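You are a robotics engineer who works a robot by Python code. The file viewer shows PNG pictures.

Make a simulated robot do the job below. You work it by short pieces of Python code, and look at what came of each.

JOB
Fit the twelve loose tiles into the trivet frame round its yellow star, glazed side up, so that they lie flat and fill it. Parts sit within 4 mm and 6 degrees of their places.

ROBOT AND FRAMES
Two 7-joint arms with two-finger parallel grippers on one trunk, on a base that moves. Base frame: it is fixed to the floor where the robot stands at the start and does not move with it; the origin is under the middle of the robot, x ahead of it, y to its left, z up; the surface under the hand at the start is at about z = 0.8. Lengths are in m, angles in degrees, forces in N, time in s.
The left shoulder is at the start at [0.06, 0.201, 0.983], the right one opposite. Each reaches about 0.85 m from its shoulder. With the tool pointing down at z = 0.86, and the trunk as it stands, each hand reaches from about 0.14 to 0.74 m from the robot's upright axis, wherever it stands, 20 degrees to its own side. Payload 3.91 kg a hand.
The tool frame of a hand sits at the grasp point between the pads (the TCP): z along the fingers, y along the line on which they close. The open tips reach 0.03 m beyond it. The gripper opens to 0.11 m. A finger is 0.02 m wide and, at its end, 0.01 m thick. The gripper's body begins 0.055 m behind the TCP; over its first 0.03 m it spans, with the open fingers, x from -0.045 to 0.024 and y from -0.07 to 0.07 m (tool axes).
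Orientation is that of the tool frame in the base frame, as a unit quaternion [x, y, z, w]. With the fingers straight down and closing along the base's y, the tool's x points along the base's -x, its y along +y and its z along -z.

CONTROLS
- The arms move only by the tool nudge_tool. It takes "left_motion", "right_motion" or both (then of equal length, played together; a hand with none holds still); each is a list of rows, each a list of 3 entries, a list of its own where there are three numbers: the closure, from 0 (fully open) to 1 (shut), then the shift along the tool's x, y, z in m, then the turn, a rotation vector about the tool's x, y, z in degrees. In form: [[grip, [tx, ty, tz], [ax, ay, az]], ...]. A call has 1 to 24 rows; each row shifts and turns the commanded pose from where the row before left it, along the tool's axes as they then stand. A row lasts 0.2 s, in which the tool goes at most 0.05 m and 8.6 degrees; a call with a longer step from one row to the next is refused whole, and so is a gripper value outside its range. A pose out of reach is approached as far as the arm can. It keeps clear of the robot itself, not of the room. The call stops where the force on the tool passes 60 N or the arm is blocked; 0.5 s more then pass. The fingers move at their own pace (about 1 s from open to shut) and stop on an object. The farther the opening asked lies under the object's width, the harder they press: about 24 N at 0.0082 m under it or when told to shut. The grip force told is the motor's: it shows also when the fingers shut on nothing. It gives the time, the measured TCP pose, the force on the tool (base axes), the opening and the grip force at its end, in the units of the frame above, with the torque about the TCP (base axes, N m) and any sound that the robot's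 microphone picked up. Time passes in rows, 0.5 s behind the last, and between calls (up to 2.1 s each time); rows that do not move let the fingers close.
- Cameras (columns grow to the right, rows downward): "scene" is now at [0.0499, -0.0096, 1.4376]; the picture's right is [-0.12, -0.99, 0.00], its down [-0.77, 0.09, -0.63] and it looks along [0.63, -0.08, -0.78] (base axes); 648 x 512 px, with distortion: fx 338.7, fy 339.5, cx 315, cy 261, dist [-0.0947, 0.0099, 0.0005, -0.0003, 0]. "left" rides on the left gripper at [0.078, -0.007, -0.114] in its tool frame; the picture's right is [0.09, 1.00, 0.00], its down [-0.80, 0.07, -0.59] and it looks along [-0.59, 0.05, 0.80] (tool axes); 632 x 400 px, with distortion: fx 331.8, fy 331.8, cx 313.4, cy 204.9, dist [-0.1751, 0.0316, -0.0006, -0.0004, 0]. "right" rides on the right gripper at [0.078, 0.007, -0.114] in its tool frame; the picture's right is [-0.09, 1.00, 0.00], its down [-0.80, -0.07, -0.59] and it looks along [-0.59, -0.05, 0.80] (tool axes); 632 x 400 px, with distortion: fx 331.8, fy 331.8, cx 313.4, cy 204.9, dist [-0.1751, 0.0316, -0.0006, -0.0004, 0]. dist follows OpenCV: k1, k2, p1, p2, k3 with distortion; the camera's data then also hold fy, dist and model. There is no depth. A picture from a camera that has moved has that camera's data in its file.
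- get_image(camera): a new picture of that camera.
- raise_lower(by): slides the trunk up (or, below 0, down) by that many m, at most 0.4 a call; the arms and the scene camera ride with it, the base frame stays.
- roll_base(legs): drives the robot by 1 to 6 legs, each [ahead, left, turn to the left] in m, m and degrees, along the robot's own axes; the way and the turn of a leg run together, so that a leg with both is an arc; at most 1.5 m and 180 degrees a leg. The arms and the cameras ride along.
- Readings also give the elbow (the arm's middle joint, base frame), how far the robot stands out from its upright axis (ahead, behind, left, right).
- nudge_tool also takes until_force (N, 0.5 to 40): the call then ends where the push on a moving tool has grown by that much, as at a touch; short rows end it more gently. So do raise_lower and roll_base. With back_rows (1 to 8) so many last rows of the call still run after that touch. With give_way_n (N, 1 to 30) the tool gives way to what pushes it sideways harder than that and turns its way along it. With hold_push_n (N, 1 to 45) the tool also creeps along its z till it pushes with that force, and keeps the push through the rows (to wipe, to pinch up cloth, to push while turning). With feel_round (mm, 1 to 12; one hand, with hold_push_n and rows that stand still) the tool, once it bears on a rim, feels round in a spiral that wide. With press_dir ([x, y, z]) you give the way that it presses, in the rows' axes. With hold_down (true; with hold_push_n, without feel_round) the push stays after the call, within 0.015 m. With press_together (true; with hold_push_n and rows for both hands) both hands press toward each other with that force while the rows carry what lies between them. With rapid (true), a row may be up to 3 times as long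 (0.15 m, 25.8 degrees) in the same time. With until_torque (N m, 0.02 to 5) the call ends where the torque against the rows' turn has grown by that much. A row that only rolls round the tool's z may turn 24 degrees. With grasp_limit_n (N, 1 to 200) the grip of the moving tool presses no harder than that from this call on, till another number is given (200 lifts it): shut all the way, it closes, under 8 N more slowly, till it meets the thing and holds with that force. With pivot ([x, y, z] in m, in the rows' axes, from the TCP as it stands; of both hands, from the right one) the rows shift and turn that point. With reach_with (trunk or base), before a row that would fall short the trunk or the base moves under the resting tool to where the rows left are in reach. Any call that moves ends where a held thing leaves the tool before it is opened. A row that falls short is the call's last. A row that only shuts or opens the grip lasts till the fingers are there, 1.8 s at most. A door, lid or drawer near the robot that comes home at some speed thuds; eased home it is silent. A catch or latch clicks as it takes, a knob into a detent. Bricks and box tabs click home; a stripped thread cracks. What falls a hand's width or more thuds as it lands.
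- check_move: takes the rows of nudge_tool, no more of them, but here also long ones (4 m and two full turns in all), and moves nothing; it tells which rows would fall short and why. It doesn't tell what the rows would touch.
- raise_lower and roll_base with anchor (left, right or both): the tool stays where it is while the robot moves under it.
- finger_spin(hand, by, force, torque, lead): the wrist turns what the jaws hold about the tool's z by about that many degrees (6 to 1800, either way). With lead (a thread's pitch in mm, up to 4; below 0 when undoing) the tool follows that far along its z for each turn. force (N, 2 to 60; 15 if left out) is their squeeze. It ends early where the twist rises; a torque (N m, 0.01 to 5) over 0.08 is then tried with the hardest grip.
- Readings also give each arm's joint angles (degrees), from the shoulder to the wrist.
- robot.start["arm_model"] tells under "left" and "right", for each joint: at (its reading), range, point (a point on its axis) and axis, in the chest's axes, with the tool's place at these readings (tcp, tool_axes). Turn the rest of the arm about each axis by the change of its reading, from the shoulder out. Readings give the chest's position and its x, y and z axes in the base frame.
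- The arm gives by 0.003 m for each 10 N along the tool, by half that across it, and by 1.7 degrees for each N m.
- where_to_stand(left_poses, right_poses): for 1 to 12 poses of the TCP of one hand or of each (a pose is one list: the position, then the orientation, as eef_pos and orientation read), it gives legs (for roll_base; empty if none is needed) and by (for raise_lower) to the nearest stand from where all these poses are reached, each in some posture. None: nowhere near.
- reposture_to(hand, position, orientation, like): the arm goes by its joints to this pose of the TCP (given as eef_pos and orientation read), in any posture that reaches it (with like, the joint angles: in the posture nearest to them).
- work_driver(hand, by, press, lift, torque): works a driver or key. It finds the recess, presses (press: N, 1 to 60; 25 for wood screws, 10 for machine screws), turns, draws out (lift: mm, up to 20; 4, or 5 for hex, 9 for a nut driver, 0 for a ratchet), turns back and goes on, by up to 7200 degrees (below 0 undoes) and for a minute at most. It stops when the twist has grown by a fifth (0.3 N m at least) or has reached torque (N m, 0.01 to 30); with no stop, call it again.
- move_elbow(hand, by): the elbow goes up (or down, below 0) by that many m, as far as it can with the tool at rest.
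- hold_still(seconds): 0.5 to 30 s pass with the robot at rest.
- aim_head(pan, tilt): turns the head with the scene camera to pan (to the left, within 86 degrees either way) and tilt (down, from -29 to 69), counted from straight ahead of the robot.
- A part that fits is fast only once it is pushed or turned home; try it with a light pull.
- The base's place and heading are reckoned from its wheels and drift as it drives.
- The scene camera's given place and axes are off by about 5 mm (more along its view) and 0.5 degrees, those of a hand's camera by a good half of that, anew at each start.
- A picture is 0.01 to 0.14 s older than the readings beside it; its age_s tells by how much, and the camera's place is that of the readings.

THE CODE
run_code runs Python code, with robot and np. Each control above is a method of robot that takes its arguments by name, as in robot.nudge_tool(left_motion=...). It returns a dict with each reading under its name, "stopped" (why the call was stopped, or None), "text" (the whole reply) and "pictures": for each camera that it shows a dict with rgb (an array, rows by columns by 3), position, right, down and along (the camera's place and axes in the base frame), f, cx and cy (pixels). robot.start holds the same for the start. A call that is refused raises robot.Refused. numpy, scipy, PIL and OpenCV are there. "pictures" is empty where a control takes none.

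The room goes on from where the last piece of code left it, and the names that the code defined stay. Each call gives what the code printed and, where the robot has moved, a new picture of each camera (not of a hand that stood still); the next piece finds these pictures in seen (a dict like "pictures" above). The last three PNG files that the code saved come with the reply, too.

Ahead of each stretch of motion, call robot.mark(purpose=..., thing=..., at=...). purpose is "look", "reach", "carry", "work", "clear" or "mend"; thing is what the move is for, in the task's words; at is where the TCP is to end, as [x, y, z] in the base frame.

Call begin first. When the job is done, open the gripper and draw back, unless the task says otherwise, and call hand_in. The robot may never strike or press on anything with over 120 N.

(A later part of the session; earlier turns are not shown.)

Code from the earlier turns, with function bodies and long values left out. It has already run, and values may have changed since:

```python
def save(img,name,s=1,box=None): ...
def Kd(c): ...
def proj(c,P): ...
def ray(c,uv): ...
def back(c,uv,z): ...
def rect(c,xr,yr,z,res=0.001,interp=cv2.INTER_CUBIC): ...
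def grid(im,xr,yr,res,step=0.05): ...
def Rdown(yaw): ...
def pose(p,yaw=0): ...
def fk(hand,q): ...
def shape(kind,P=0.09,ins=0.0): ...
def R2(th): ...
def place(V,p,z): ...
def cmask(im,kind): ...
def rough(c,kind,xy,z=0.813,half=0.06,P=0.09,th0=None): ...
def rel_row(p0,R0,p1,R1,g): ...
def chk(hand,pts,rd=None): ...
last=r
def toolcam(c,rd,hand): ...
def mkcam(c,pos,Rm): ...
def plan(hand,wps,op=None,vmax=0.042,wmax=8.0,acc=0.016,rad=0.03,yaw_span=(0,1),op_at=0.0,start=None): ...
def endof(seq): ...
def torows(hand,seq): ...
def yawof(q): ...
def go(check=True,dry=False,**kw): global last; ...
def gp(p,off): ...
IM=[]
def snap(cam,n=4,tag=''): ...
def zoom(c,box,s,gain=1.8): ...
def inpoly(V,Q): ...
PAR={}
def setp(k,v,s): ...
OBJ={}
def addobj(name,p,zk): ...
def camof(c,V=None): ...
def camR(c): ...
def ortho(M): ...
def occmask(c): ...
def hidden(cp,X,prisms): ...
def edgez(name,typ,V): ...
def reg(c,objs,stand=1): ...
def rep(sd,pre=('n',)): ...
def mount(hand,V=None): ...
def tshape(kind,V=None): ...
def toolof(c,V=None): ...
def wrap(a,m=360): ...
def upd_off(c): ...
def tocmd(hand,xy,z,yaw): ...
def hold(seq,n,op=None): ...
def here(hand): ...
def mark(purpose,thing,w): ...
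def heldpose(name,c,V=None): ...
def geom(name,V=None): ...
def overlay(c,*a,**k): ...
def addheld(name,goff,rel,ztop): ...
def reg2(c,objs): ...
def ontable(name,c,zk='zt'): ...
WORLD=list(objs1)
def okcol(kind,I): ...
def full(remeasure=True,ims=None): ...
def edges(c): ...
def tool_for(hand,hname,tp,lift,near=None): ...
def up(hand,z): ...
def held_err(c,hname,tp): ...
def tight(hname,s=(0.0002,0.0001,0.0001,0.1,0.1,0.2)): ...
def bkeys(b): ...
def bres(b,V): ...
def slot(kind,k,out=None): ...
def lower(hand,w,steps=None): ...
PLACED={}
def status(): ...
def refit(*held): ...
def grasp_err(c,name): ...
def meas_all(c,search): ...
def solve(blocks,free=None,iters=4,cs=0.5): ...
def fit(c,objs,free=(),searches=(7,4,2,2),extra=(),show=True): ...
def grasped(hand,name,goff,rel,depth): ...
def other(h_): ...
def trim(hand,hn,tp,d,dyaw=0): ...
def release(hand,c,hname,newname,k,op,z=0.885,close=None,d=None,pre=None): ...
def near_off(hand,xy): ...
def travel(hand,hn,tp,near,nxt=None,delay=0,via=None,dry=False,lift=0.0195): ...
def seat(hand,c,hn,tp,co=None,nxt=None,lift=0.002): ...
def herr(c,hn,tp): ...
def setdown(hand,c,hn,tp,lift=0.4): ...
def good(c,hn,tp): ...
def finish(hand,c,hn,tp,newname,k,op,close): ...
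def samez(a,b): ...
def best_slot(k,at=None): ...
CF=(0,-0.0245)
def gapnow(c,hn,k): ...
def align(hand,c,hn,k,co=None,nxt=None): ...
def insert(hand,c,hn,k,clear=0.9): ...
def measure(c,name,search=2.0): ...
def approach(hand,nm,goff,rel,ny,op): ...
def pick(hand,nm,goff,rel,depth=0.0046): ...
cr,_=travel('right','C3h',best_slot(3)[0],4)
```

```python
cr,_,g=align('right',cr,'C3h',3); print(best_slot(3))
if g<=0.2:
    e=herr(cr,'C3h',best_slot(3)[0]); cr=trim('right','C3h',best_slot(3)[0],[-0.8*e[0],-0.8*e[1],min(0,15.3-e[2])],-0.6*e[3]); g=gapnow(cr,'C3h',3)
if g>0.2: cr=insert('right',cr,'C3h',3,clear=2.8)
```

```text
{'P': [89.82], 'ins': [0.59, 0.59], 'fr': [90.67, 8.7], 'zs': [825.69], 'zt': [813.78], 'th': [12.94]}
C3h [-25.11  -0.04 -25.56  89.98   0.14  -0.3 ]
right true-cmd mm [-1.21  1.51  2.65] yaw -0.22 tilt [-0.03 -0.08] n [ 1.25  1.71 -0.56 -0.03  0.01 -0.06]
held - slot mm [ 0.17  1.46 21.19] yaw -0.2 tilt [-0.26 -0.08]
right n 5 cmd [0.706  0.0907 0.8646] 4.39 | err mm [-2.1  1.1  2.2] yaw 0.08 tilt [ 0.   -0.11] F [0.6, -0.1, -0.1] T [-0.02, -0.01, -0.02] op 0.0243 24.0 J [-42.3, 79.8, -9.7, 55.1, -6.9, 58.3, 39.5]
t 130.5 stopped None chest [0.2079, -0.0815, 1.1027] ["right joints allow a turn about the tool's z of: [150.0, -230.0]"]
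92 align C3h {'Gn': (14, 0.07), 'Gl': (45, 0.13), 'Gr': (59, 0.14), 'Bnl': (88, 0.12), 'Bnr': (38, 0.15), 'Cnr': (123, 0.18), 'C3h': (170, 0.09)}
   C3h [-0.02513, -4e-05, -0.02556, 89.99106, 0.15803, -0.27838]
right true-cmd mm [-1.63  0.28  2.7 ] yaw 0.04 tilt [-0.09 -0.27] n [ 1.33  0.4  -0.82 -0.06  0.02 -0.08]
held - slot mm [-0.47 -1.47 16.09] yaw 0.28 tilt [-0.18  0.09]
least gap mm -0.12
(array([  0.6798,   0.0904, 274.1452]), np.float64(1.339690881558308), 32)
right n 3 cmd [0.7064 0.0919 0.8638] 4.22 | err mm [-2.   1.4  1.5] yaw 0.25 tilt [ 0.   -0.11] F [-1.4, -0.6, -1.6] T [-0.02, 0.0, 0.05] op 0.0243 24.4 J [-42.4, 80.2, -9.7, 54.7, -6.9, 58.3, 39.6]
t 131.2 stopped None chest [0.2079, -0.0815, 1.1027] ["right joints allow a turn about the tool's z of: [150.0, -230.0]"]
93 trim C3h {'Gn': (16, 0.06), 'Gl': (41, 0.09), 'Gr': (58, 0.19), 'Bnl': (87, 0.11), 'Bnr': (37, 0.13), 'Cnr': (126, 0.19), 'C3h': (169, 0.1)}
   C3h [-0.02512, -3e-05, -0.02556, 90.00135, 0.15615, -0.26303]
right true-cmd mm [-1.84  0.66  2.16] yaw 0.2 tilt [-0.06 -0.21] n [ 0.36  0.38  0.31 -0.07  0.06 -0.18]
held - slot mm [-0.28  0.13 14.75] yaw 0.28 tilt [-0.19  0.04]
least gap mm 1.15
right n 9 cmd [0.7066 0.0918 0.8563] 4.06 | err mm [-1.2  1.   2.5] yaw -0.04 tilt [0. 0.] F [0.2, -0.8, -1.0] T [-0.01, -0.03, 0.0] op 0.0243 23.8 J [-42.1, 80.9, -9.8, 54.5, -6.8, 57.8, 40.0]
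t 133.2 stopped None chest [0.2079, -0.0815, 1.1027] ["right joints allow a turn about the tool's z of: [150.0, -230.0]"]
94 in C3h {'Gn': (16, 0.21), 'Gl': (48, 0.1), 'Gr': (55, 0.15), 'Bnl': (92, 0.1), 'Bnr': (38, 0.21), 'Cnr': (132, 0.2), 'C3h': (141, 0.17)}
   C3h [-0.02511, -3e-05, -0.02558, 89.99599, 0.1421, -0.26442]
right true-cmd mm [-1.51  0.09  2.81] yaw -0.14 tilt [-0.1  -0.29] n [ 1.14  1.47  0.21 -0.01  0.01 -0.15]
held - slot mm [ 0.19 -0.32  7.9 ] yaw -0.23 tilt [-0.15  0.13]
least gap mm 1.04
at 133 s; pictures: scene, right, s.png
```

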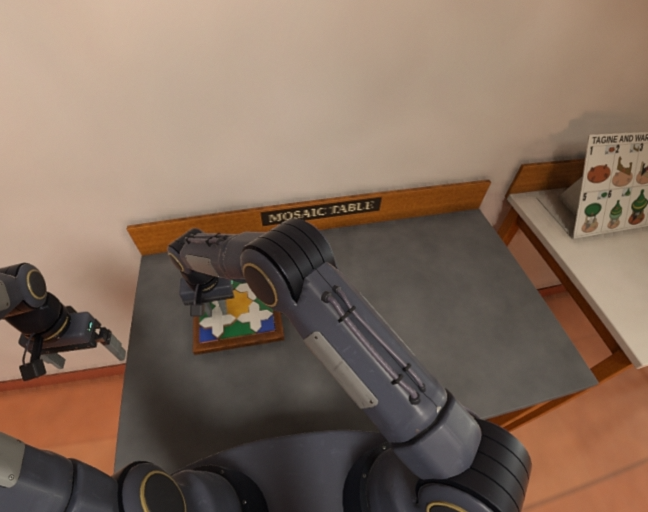

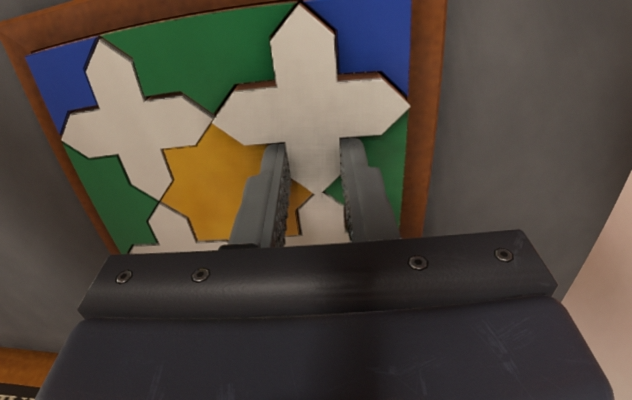

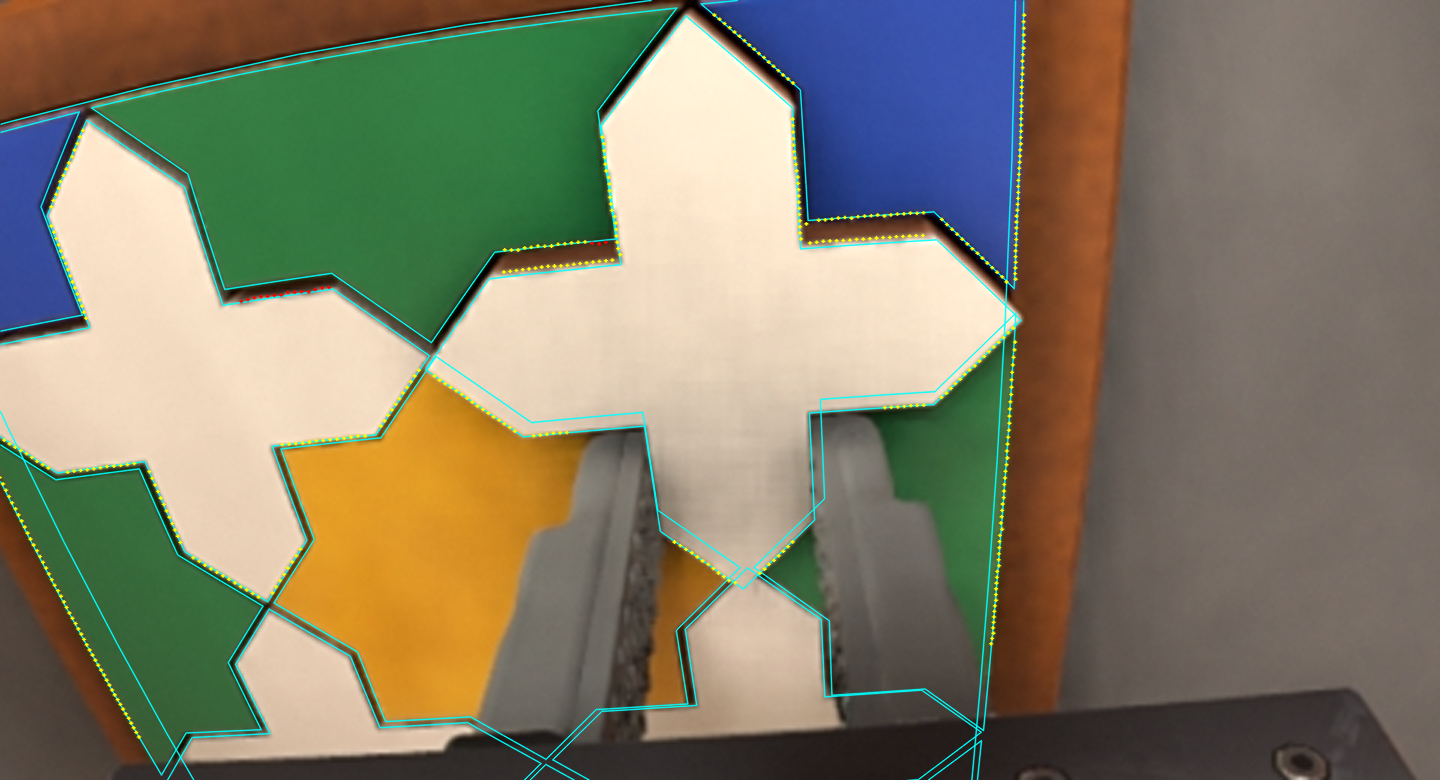

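```python
IM[94]['blocks']=[]
fit.__defaults__=((),(4,3,2,1.5),(),True)
cr=release('right',cr,'C3h','Cnl',3,0.033,d=[0,0,-0.7]); edges(cr)
save(zoom(cr,(20,0,480,255),3,1.2),'z.png')
```

```text
right n 6 cmd [0.7066 0.0918 0.885 ] 4.06 | err mm [-2.5  1.   2.3] yaw -0.04 tilt [ 0.   -0.11] F [0.9, -0.2, -0.2] T [-0.03, 0.05, 0.01] op 0.0324 0.0 J [-42.9, 77.9, -9.8, 55.1, -6.8, 60.3, 40.0]
t 135.1 stopped None chest [0.2078, -0.0815, 1.1027] ["right joints allow a turn about the tool's z of: [150.0, -230.0]"]
95 after Cnl {'Gl': (32, 0.13), 'Gr': (56, 0.2), 'Bnl': (36, 0.09), 'Bnr': (34, 0.2), 'Cfl': (29, 0.09), 'Cfr': (24, 0.09), 'Cnr': (112, 0.16), 'Cnl': (128, 0.13)}
   Cnl [0.68052, 0.08976, 93.6964]
right true-cmd mm [-1.78  0.19  2.61] yaw -0.21 tilt [-0.17 -0.4 ] n [ 2.01  0.87  0.1  -0.21  0.07 -0.1 ]
Gn err in slot axes mm [-0.68 -0.03] yaw -0.2
Gl err in slot axes mm [-0.81  0.28] yaw -0.11
Bfl err in slot axes mm [-0.25 -0.35] yaw -0.22
Gr err in slot axes mm [-0.87 -0.44] yaw -0.12
Gf err in slot axes mm [0.19 0.24] yaw 0.15
Bfr err in slot axes mm [-0.23  0.32] yaw 0.26
Bnl err in slot axes mm [-0.36 -0.79] yaw 0.08
Bnr err in slot axes mm [-0.69  0.58] yaw -0.0
Cfl err in slot axes mm [ 0.66 -0.55] yaw 0.08
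Cfr err in slot axes mm [-0.47 -0.49] yaw 0.3
Cnr err in slot axes mm [ 0.45 -0.19] yaw -0.18
Cnl err in slot axes mm [0.39 0.39] yaw -0.35
95 Gl 8/0:0.11
95 Gr 8/0:-0.20
95 Bnl 5/0:0.01
95 Bnr 0/0:0.20
95 Cfl 3/0:-0.12 6/0:-0.09 10/0:-0.01 11/0:0.07 14/0:-0.04 15/0:0.11
95 Cfr 10/0:-0.05 13/0:0.24 14/0:-0.04 15/0:-0.09
95 Cnr 0/0:-0.27 2/1:-0.79 5/0:-0.14 6/0:-0.18 8/0:-0.12 9/0:0.14 10/0:0.04 11/0:-0.05 12/0:0.07 13/0:-0.38 15/0:-0.19
95 Cnl 0/0:0.19 2/1:-0.74 2/2:-1.05 3/0:-0.10 6/0:0.07 9/0:-0.05 10/0:-0.10 11/0:-0.15 12/0:-0.12 13/0:0.10 14/0:-0.25 15/0:0.01
at 135 s; pictures: scene, right, a.png, z.png
```

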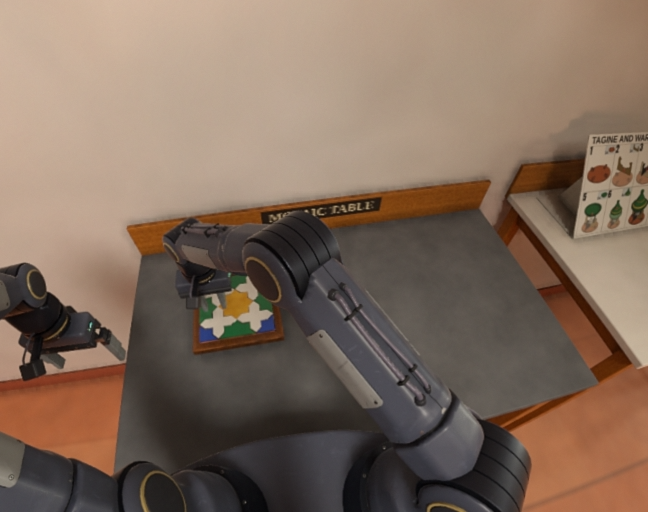

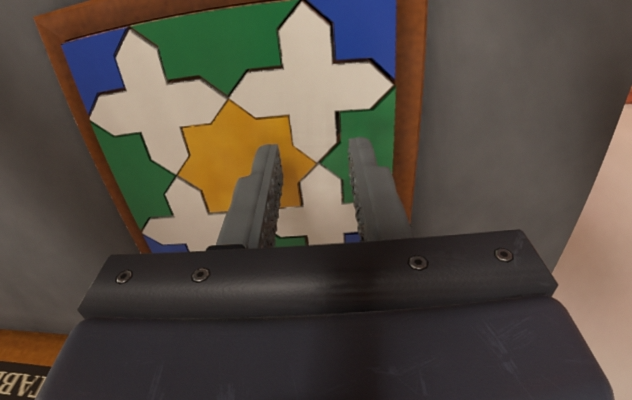

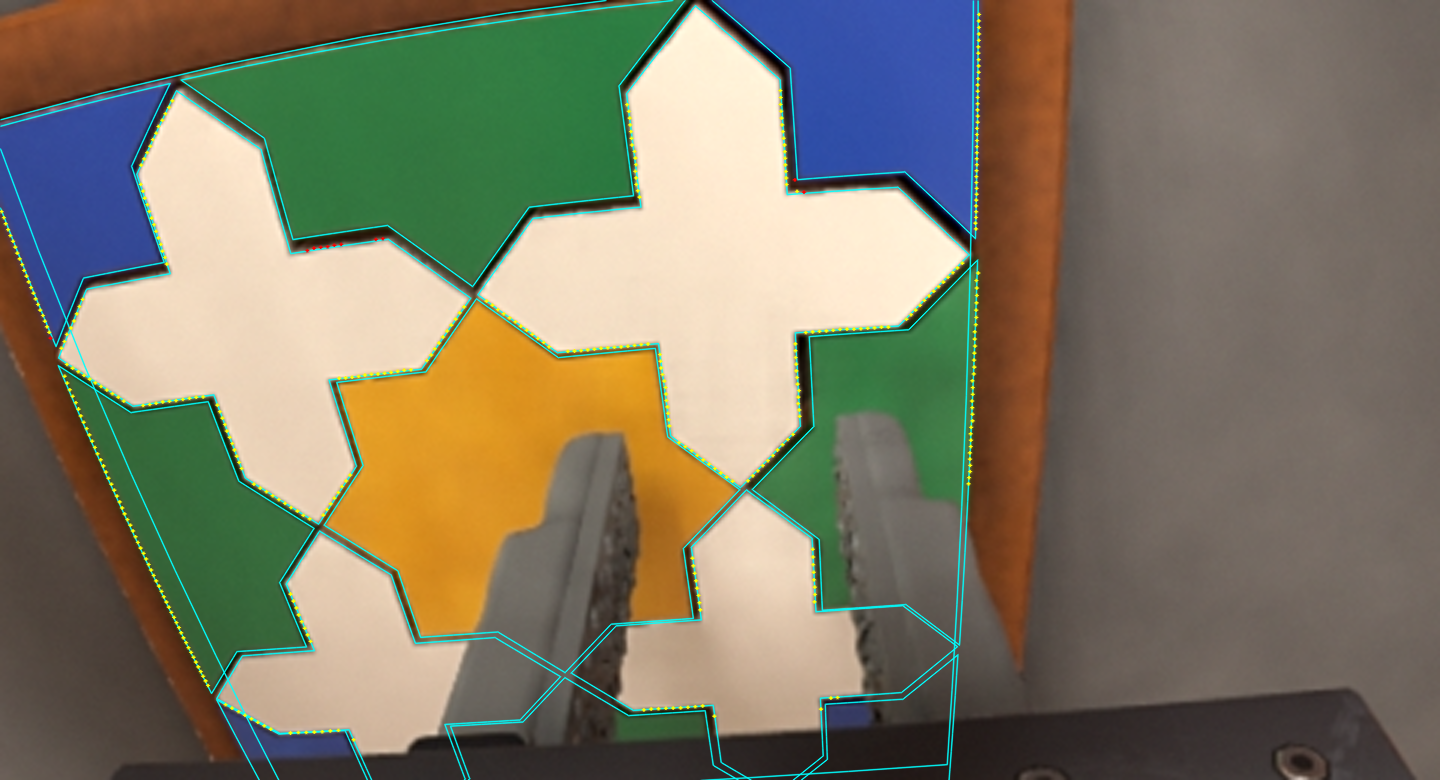

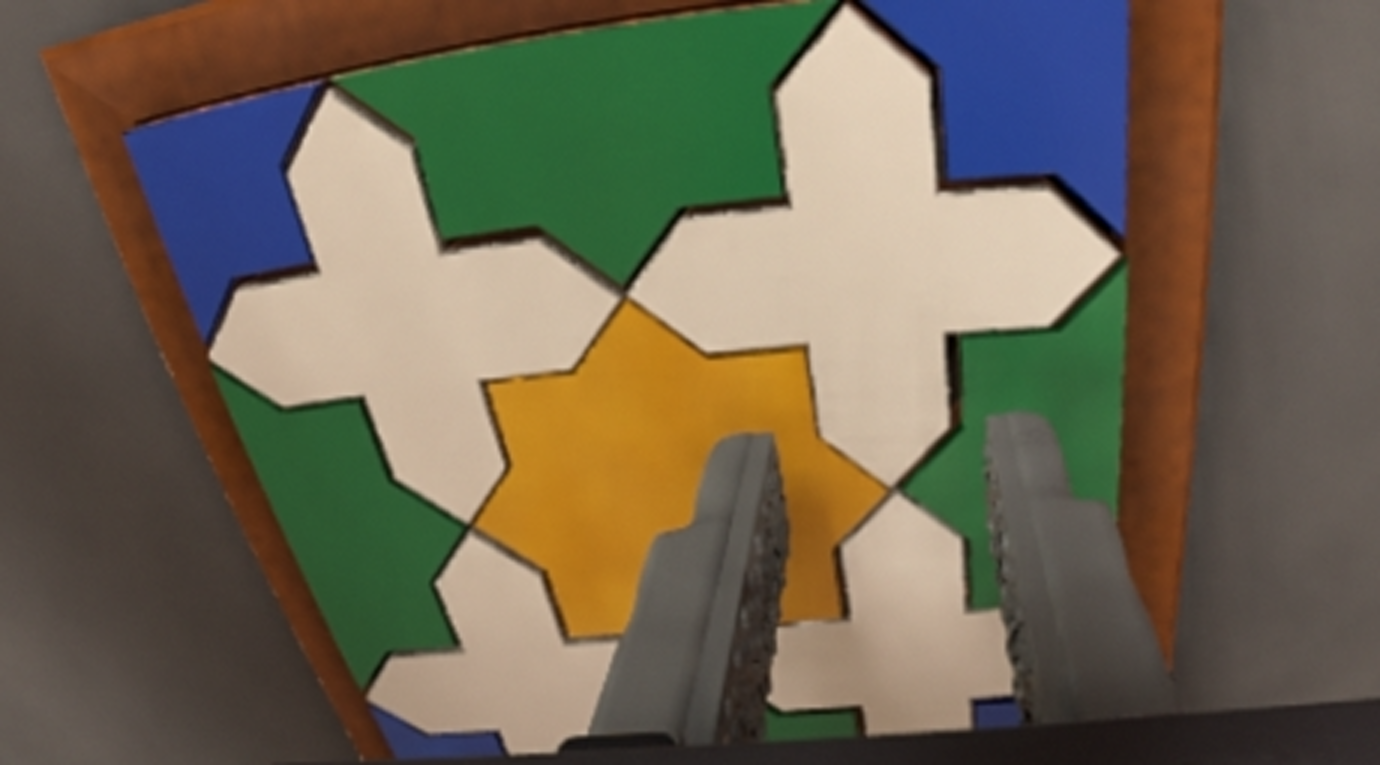

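```python
w=[0.62,-0.20,1.08,30]
mark('clear','trivet frame with tiles',w)
go(right=plan('right',[[0.70,0.07,0.94],w],op=0.11))
fs=[snap(k,2,'final') for k in ('scene','right','left')]
xr=(0.61,0.85); yr=(-0.07,0.17)
for c in fs: fit(c,WORLD,[],searches=(3,2,1.5))
save(np.hstack([np.clip(rect(camof(c),xr,yr,PAR['zs'][0],0.0005)*1.3,0,255).astype(np.uint8) for c in fs]),'top.png')
u=proj(camof(fs[1]),np.array([[*PAR['oS'][:2],0.825]]))[0].astype(int); x0=int(np.clip(u[0]-110,0,412)); y0=int(np.clip(u[1]-90,0,220))
save(np.hstack([zoom(fs[1],(x0,y0,x0+220,y0+180),4,1.3),zoom(fs[2],(0,100,170,280),4,1.4)]),'obl.png')
# height of each placed tile against the star, from all views
for nm in PLACED: setp('z'+nm,PAR['zs'][0],0.004); OBJ[nm]['z']='z'+nm
sd=full(False)
print({nm:round((PAR['z'+nm][0]-PAR['zs'][0])*1e3,2) for nm in PLACED}); status(); print(PAR['oS'])
```

```text
right n 12 cmd [ 0.62 -0.2   1.08] 30.0 | err mm [-2.8  0.3  0.7] yaw 0.13 tilt [-0.2  0.3] F [0.1, -1.0, -0.3] T [0.03, 0.02, 0.0] op 0.1101 0.0 J [-29.3, 20.6, -9.5, 103.2, -16.9, 64.5, -1.2]
t 138.0 stopped None chest [0.2062, -0.0844, 1.1024] ["right joints allow a turn about the tool's z of: [250.0, -180.0]"]
96 final {'Gl': (11, 0.08), 'Bfl': (7, 0.12), 'Gf': (11, 0.11), 'Bnl': (4, 0.09), 'Cfl': (16, 0.06), 'Cfr': (16, 0.14), 'Cnr': (16, 0.06), 'Cnl': (16, 0.11)}
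97 final {'Gr': (25, 0.03)}
right true-cmd mm [-1.86 -1.4   2.38] yaw 0.09 tilt [-0.1   0.14] n [-0.03  0.39  0.19  0.01 -0.    0.03]
98 final {'Gn': (30, 0.19), 'Gr': (25, 0.26), 'Bfr': (15, 0.06), 'Bnl': (22, 0.35), 'Cfr': (15, 0.12), 'Cnr': (21, 0.05), 'Cnl': (18, 0.12)}
left true-cmd mm [-1.61  1.6   3.16] yaw -0.13 tilt [-0.32 -0.01] n [ 1.05  1.79  1.29  0.04  0.1  -0.22]
{'Gn': np.float64(0.11), 'Gl': np.float64(-0.05), 'Bfl': np.float64(0.04), 'Gr': np.float64(0.09), 'Gf': np.float64(0.0), 'Bfr': np.float64(0.18), 'Bnl': np.float64(0.16), 'Bnr': np.float64(0.33), 'Cfl': np.float64(-0.13), 'Cfr': np.float64(0.22), 'Cnr': np.float64(0.05), 'Cnl': np.float64(-0.26)}
Gn err in slot axes mm [-0.64 -0.03] yaw -0.19
Gl err in slot axes mm [-0.81  0.29] yaw -0.13
Bfl err in slot axes mm [-0.22 -0.32] yaw -0.22
Gr err in slot axes mm [-0.81 -0.43] yaw -0.11
Gf err in slot axes mm [0.21 0.23] yaw 0.16
Bfr err in slot axes mm [-0.17  0.41] yaw 0.28
Bnl err in slot axes mm [-0.34 -0.75] yaw 0.03
Bnr err in slot axes mm [-0.66  0.49] yaw 0.04
Cfl err in slot axes mm [ 0.59 -0.6 ] yaw 0.08
Cfr err in slot axes mm [-0.44 -0.44] yaw 0.31
Cnr err in slot axes mm [ 0.5  -0.34] yaw -0.12
Cnl err in slot axes mm [0.46 0.44] yaw -0.26
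[0.728  0.0485 4.0508]
at 138 s; pictures: scene, right, top.png, obl.png
```

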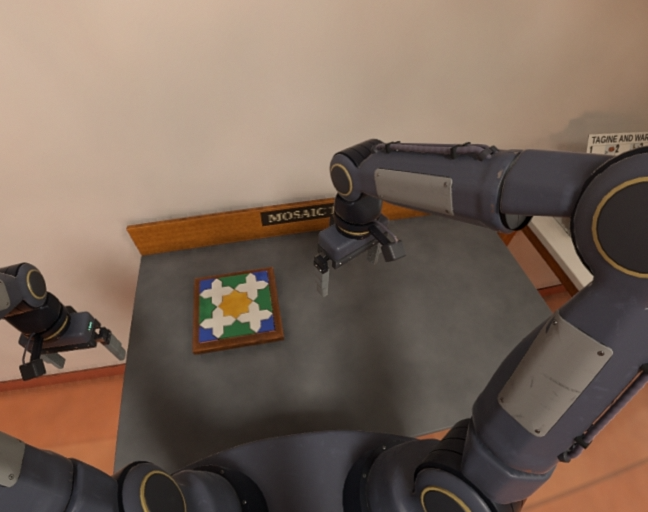

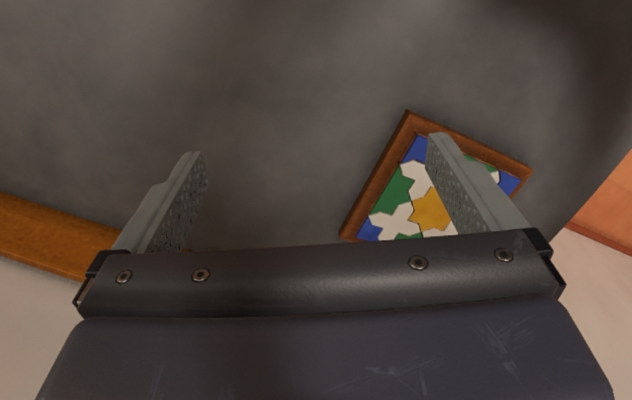

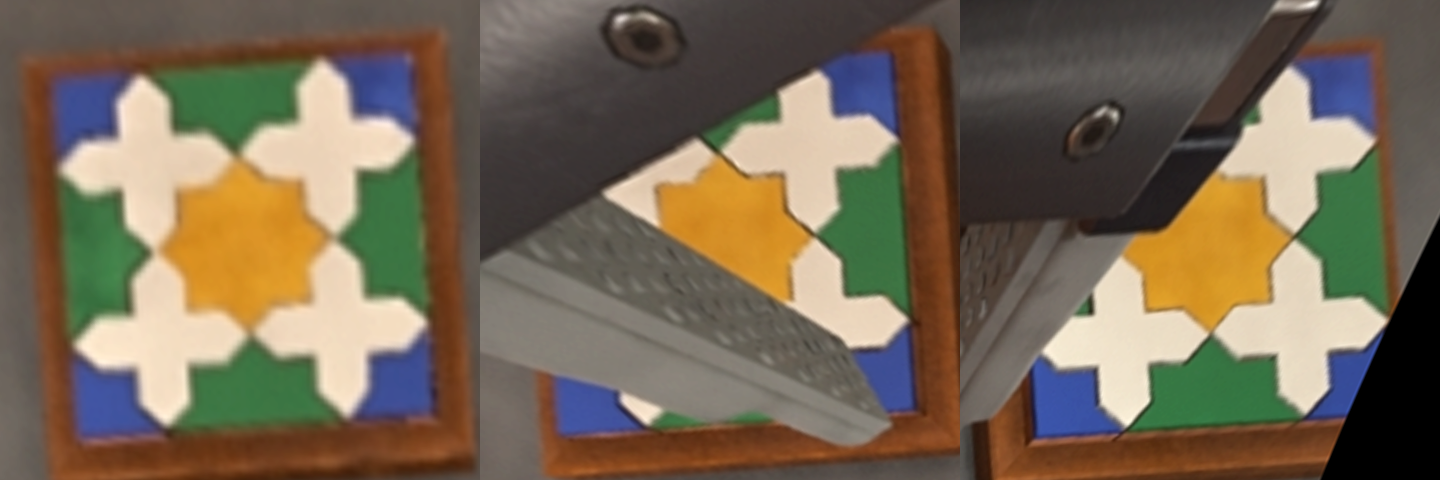

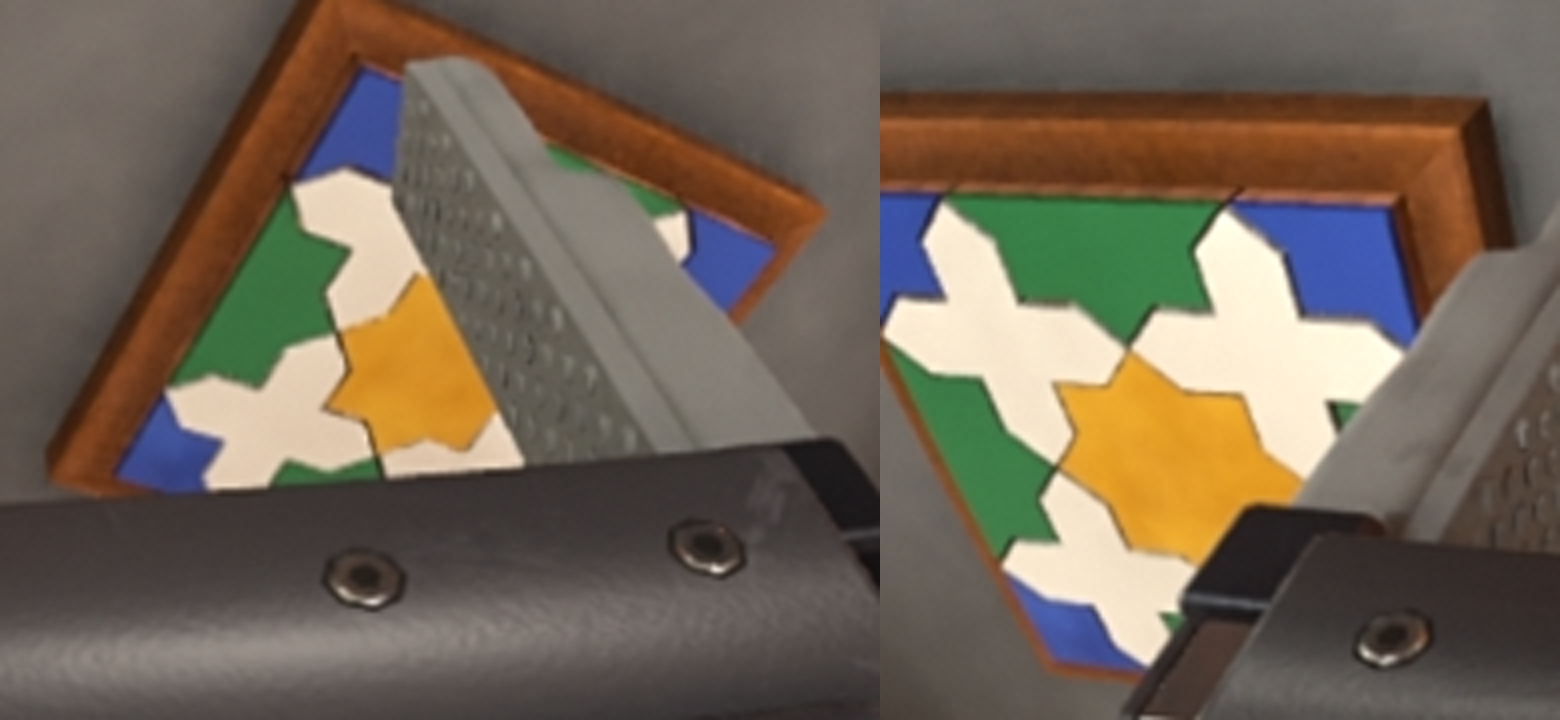

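Request:
hand_in()

```text
Handed in.
```

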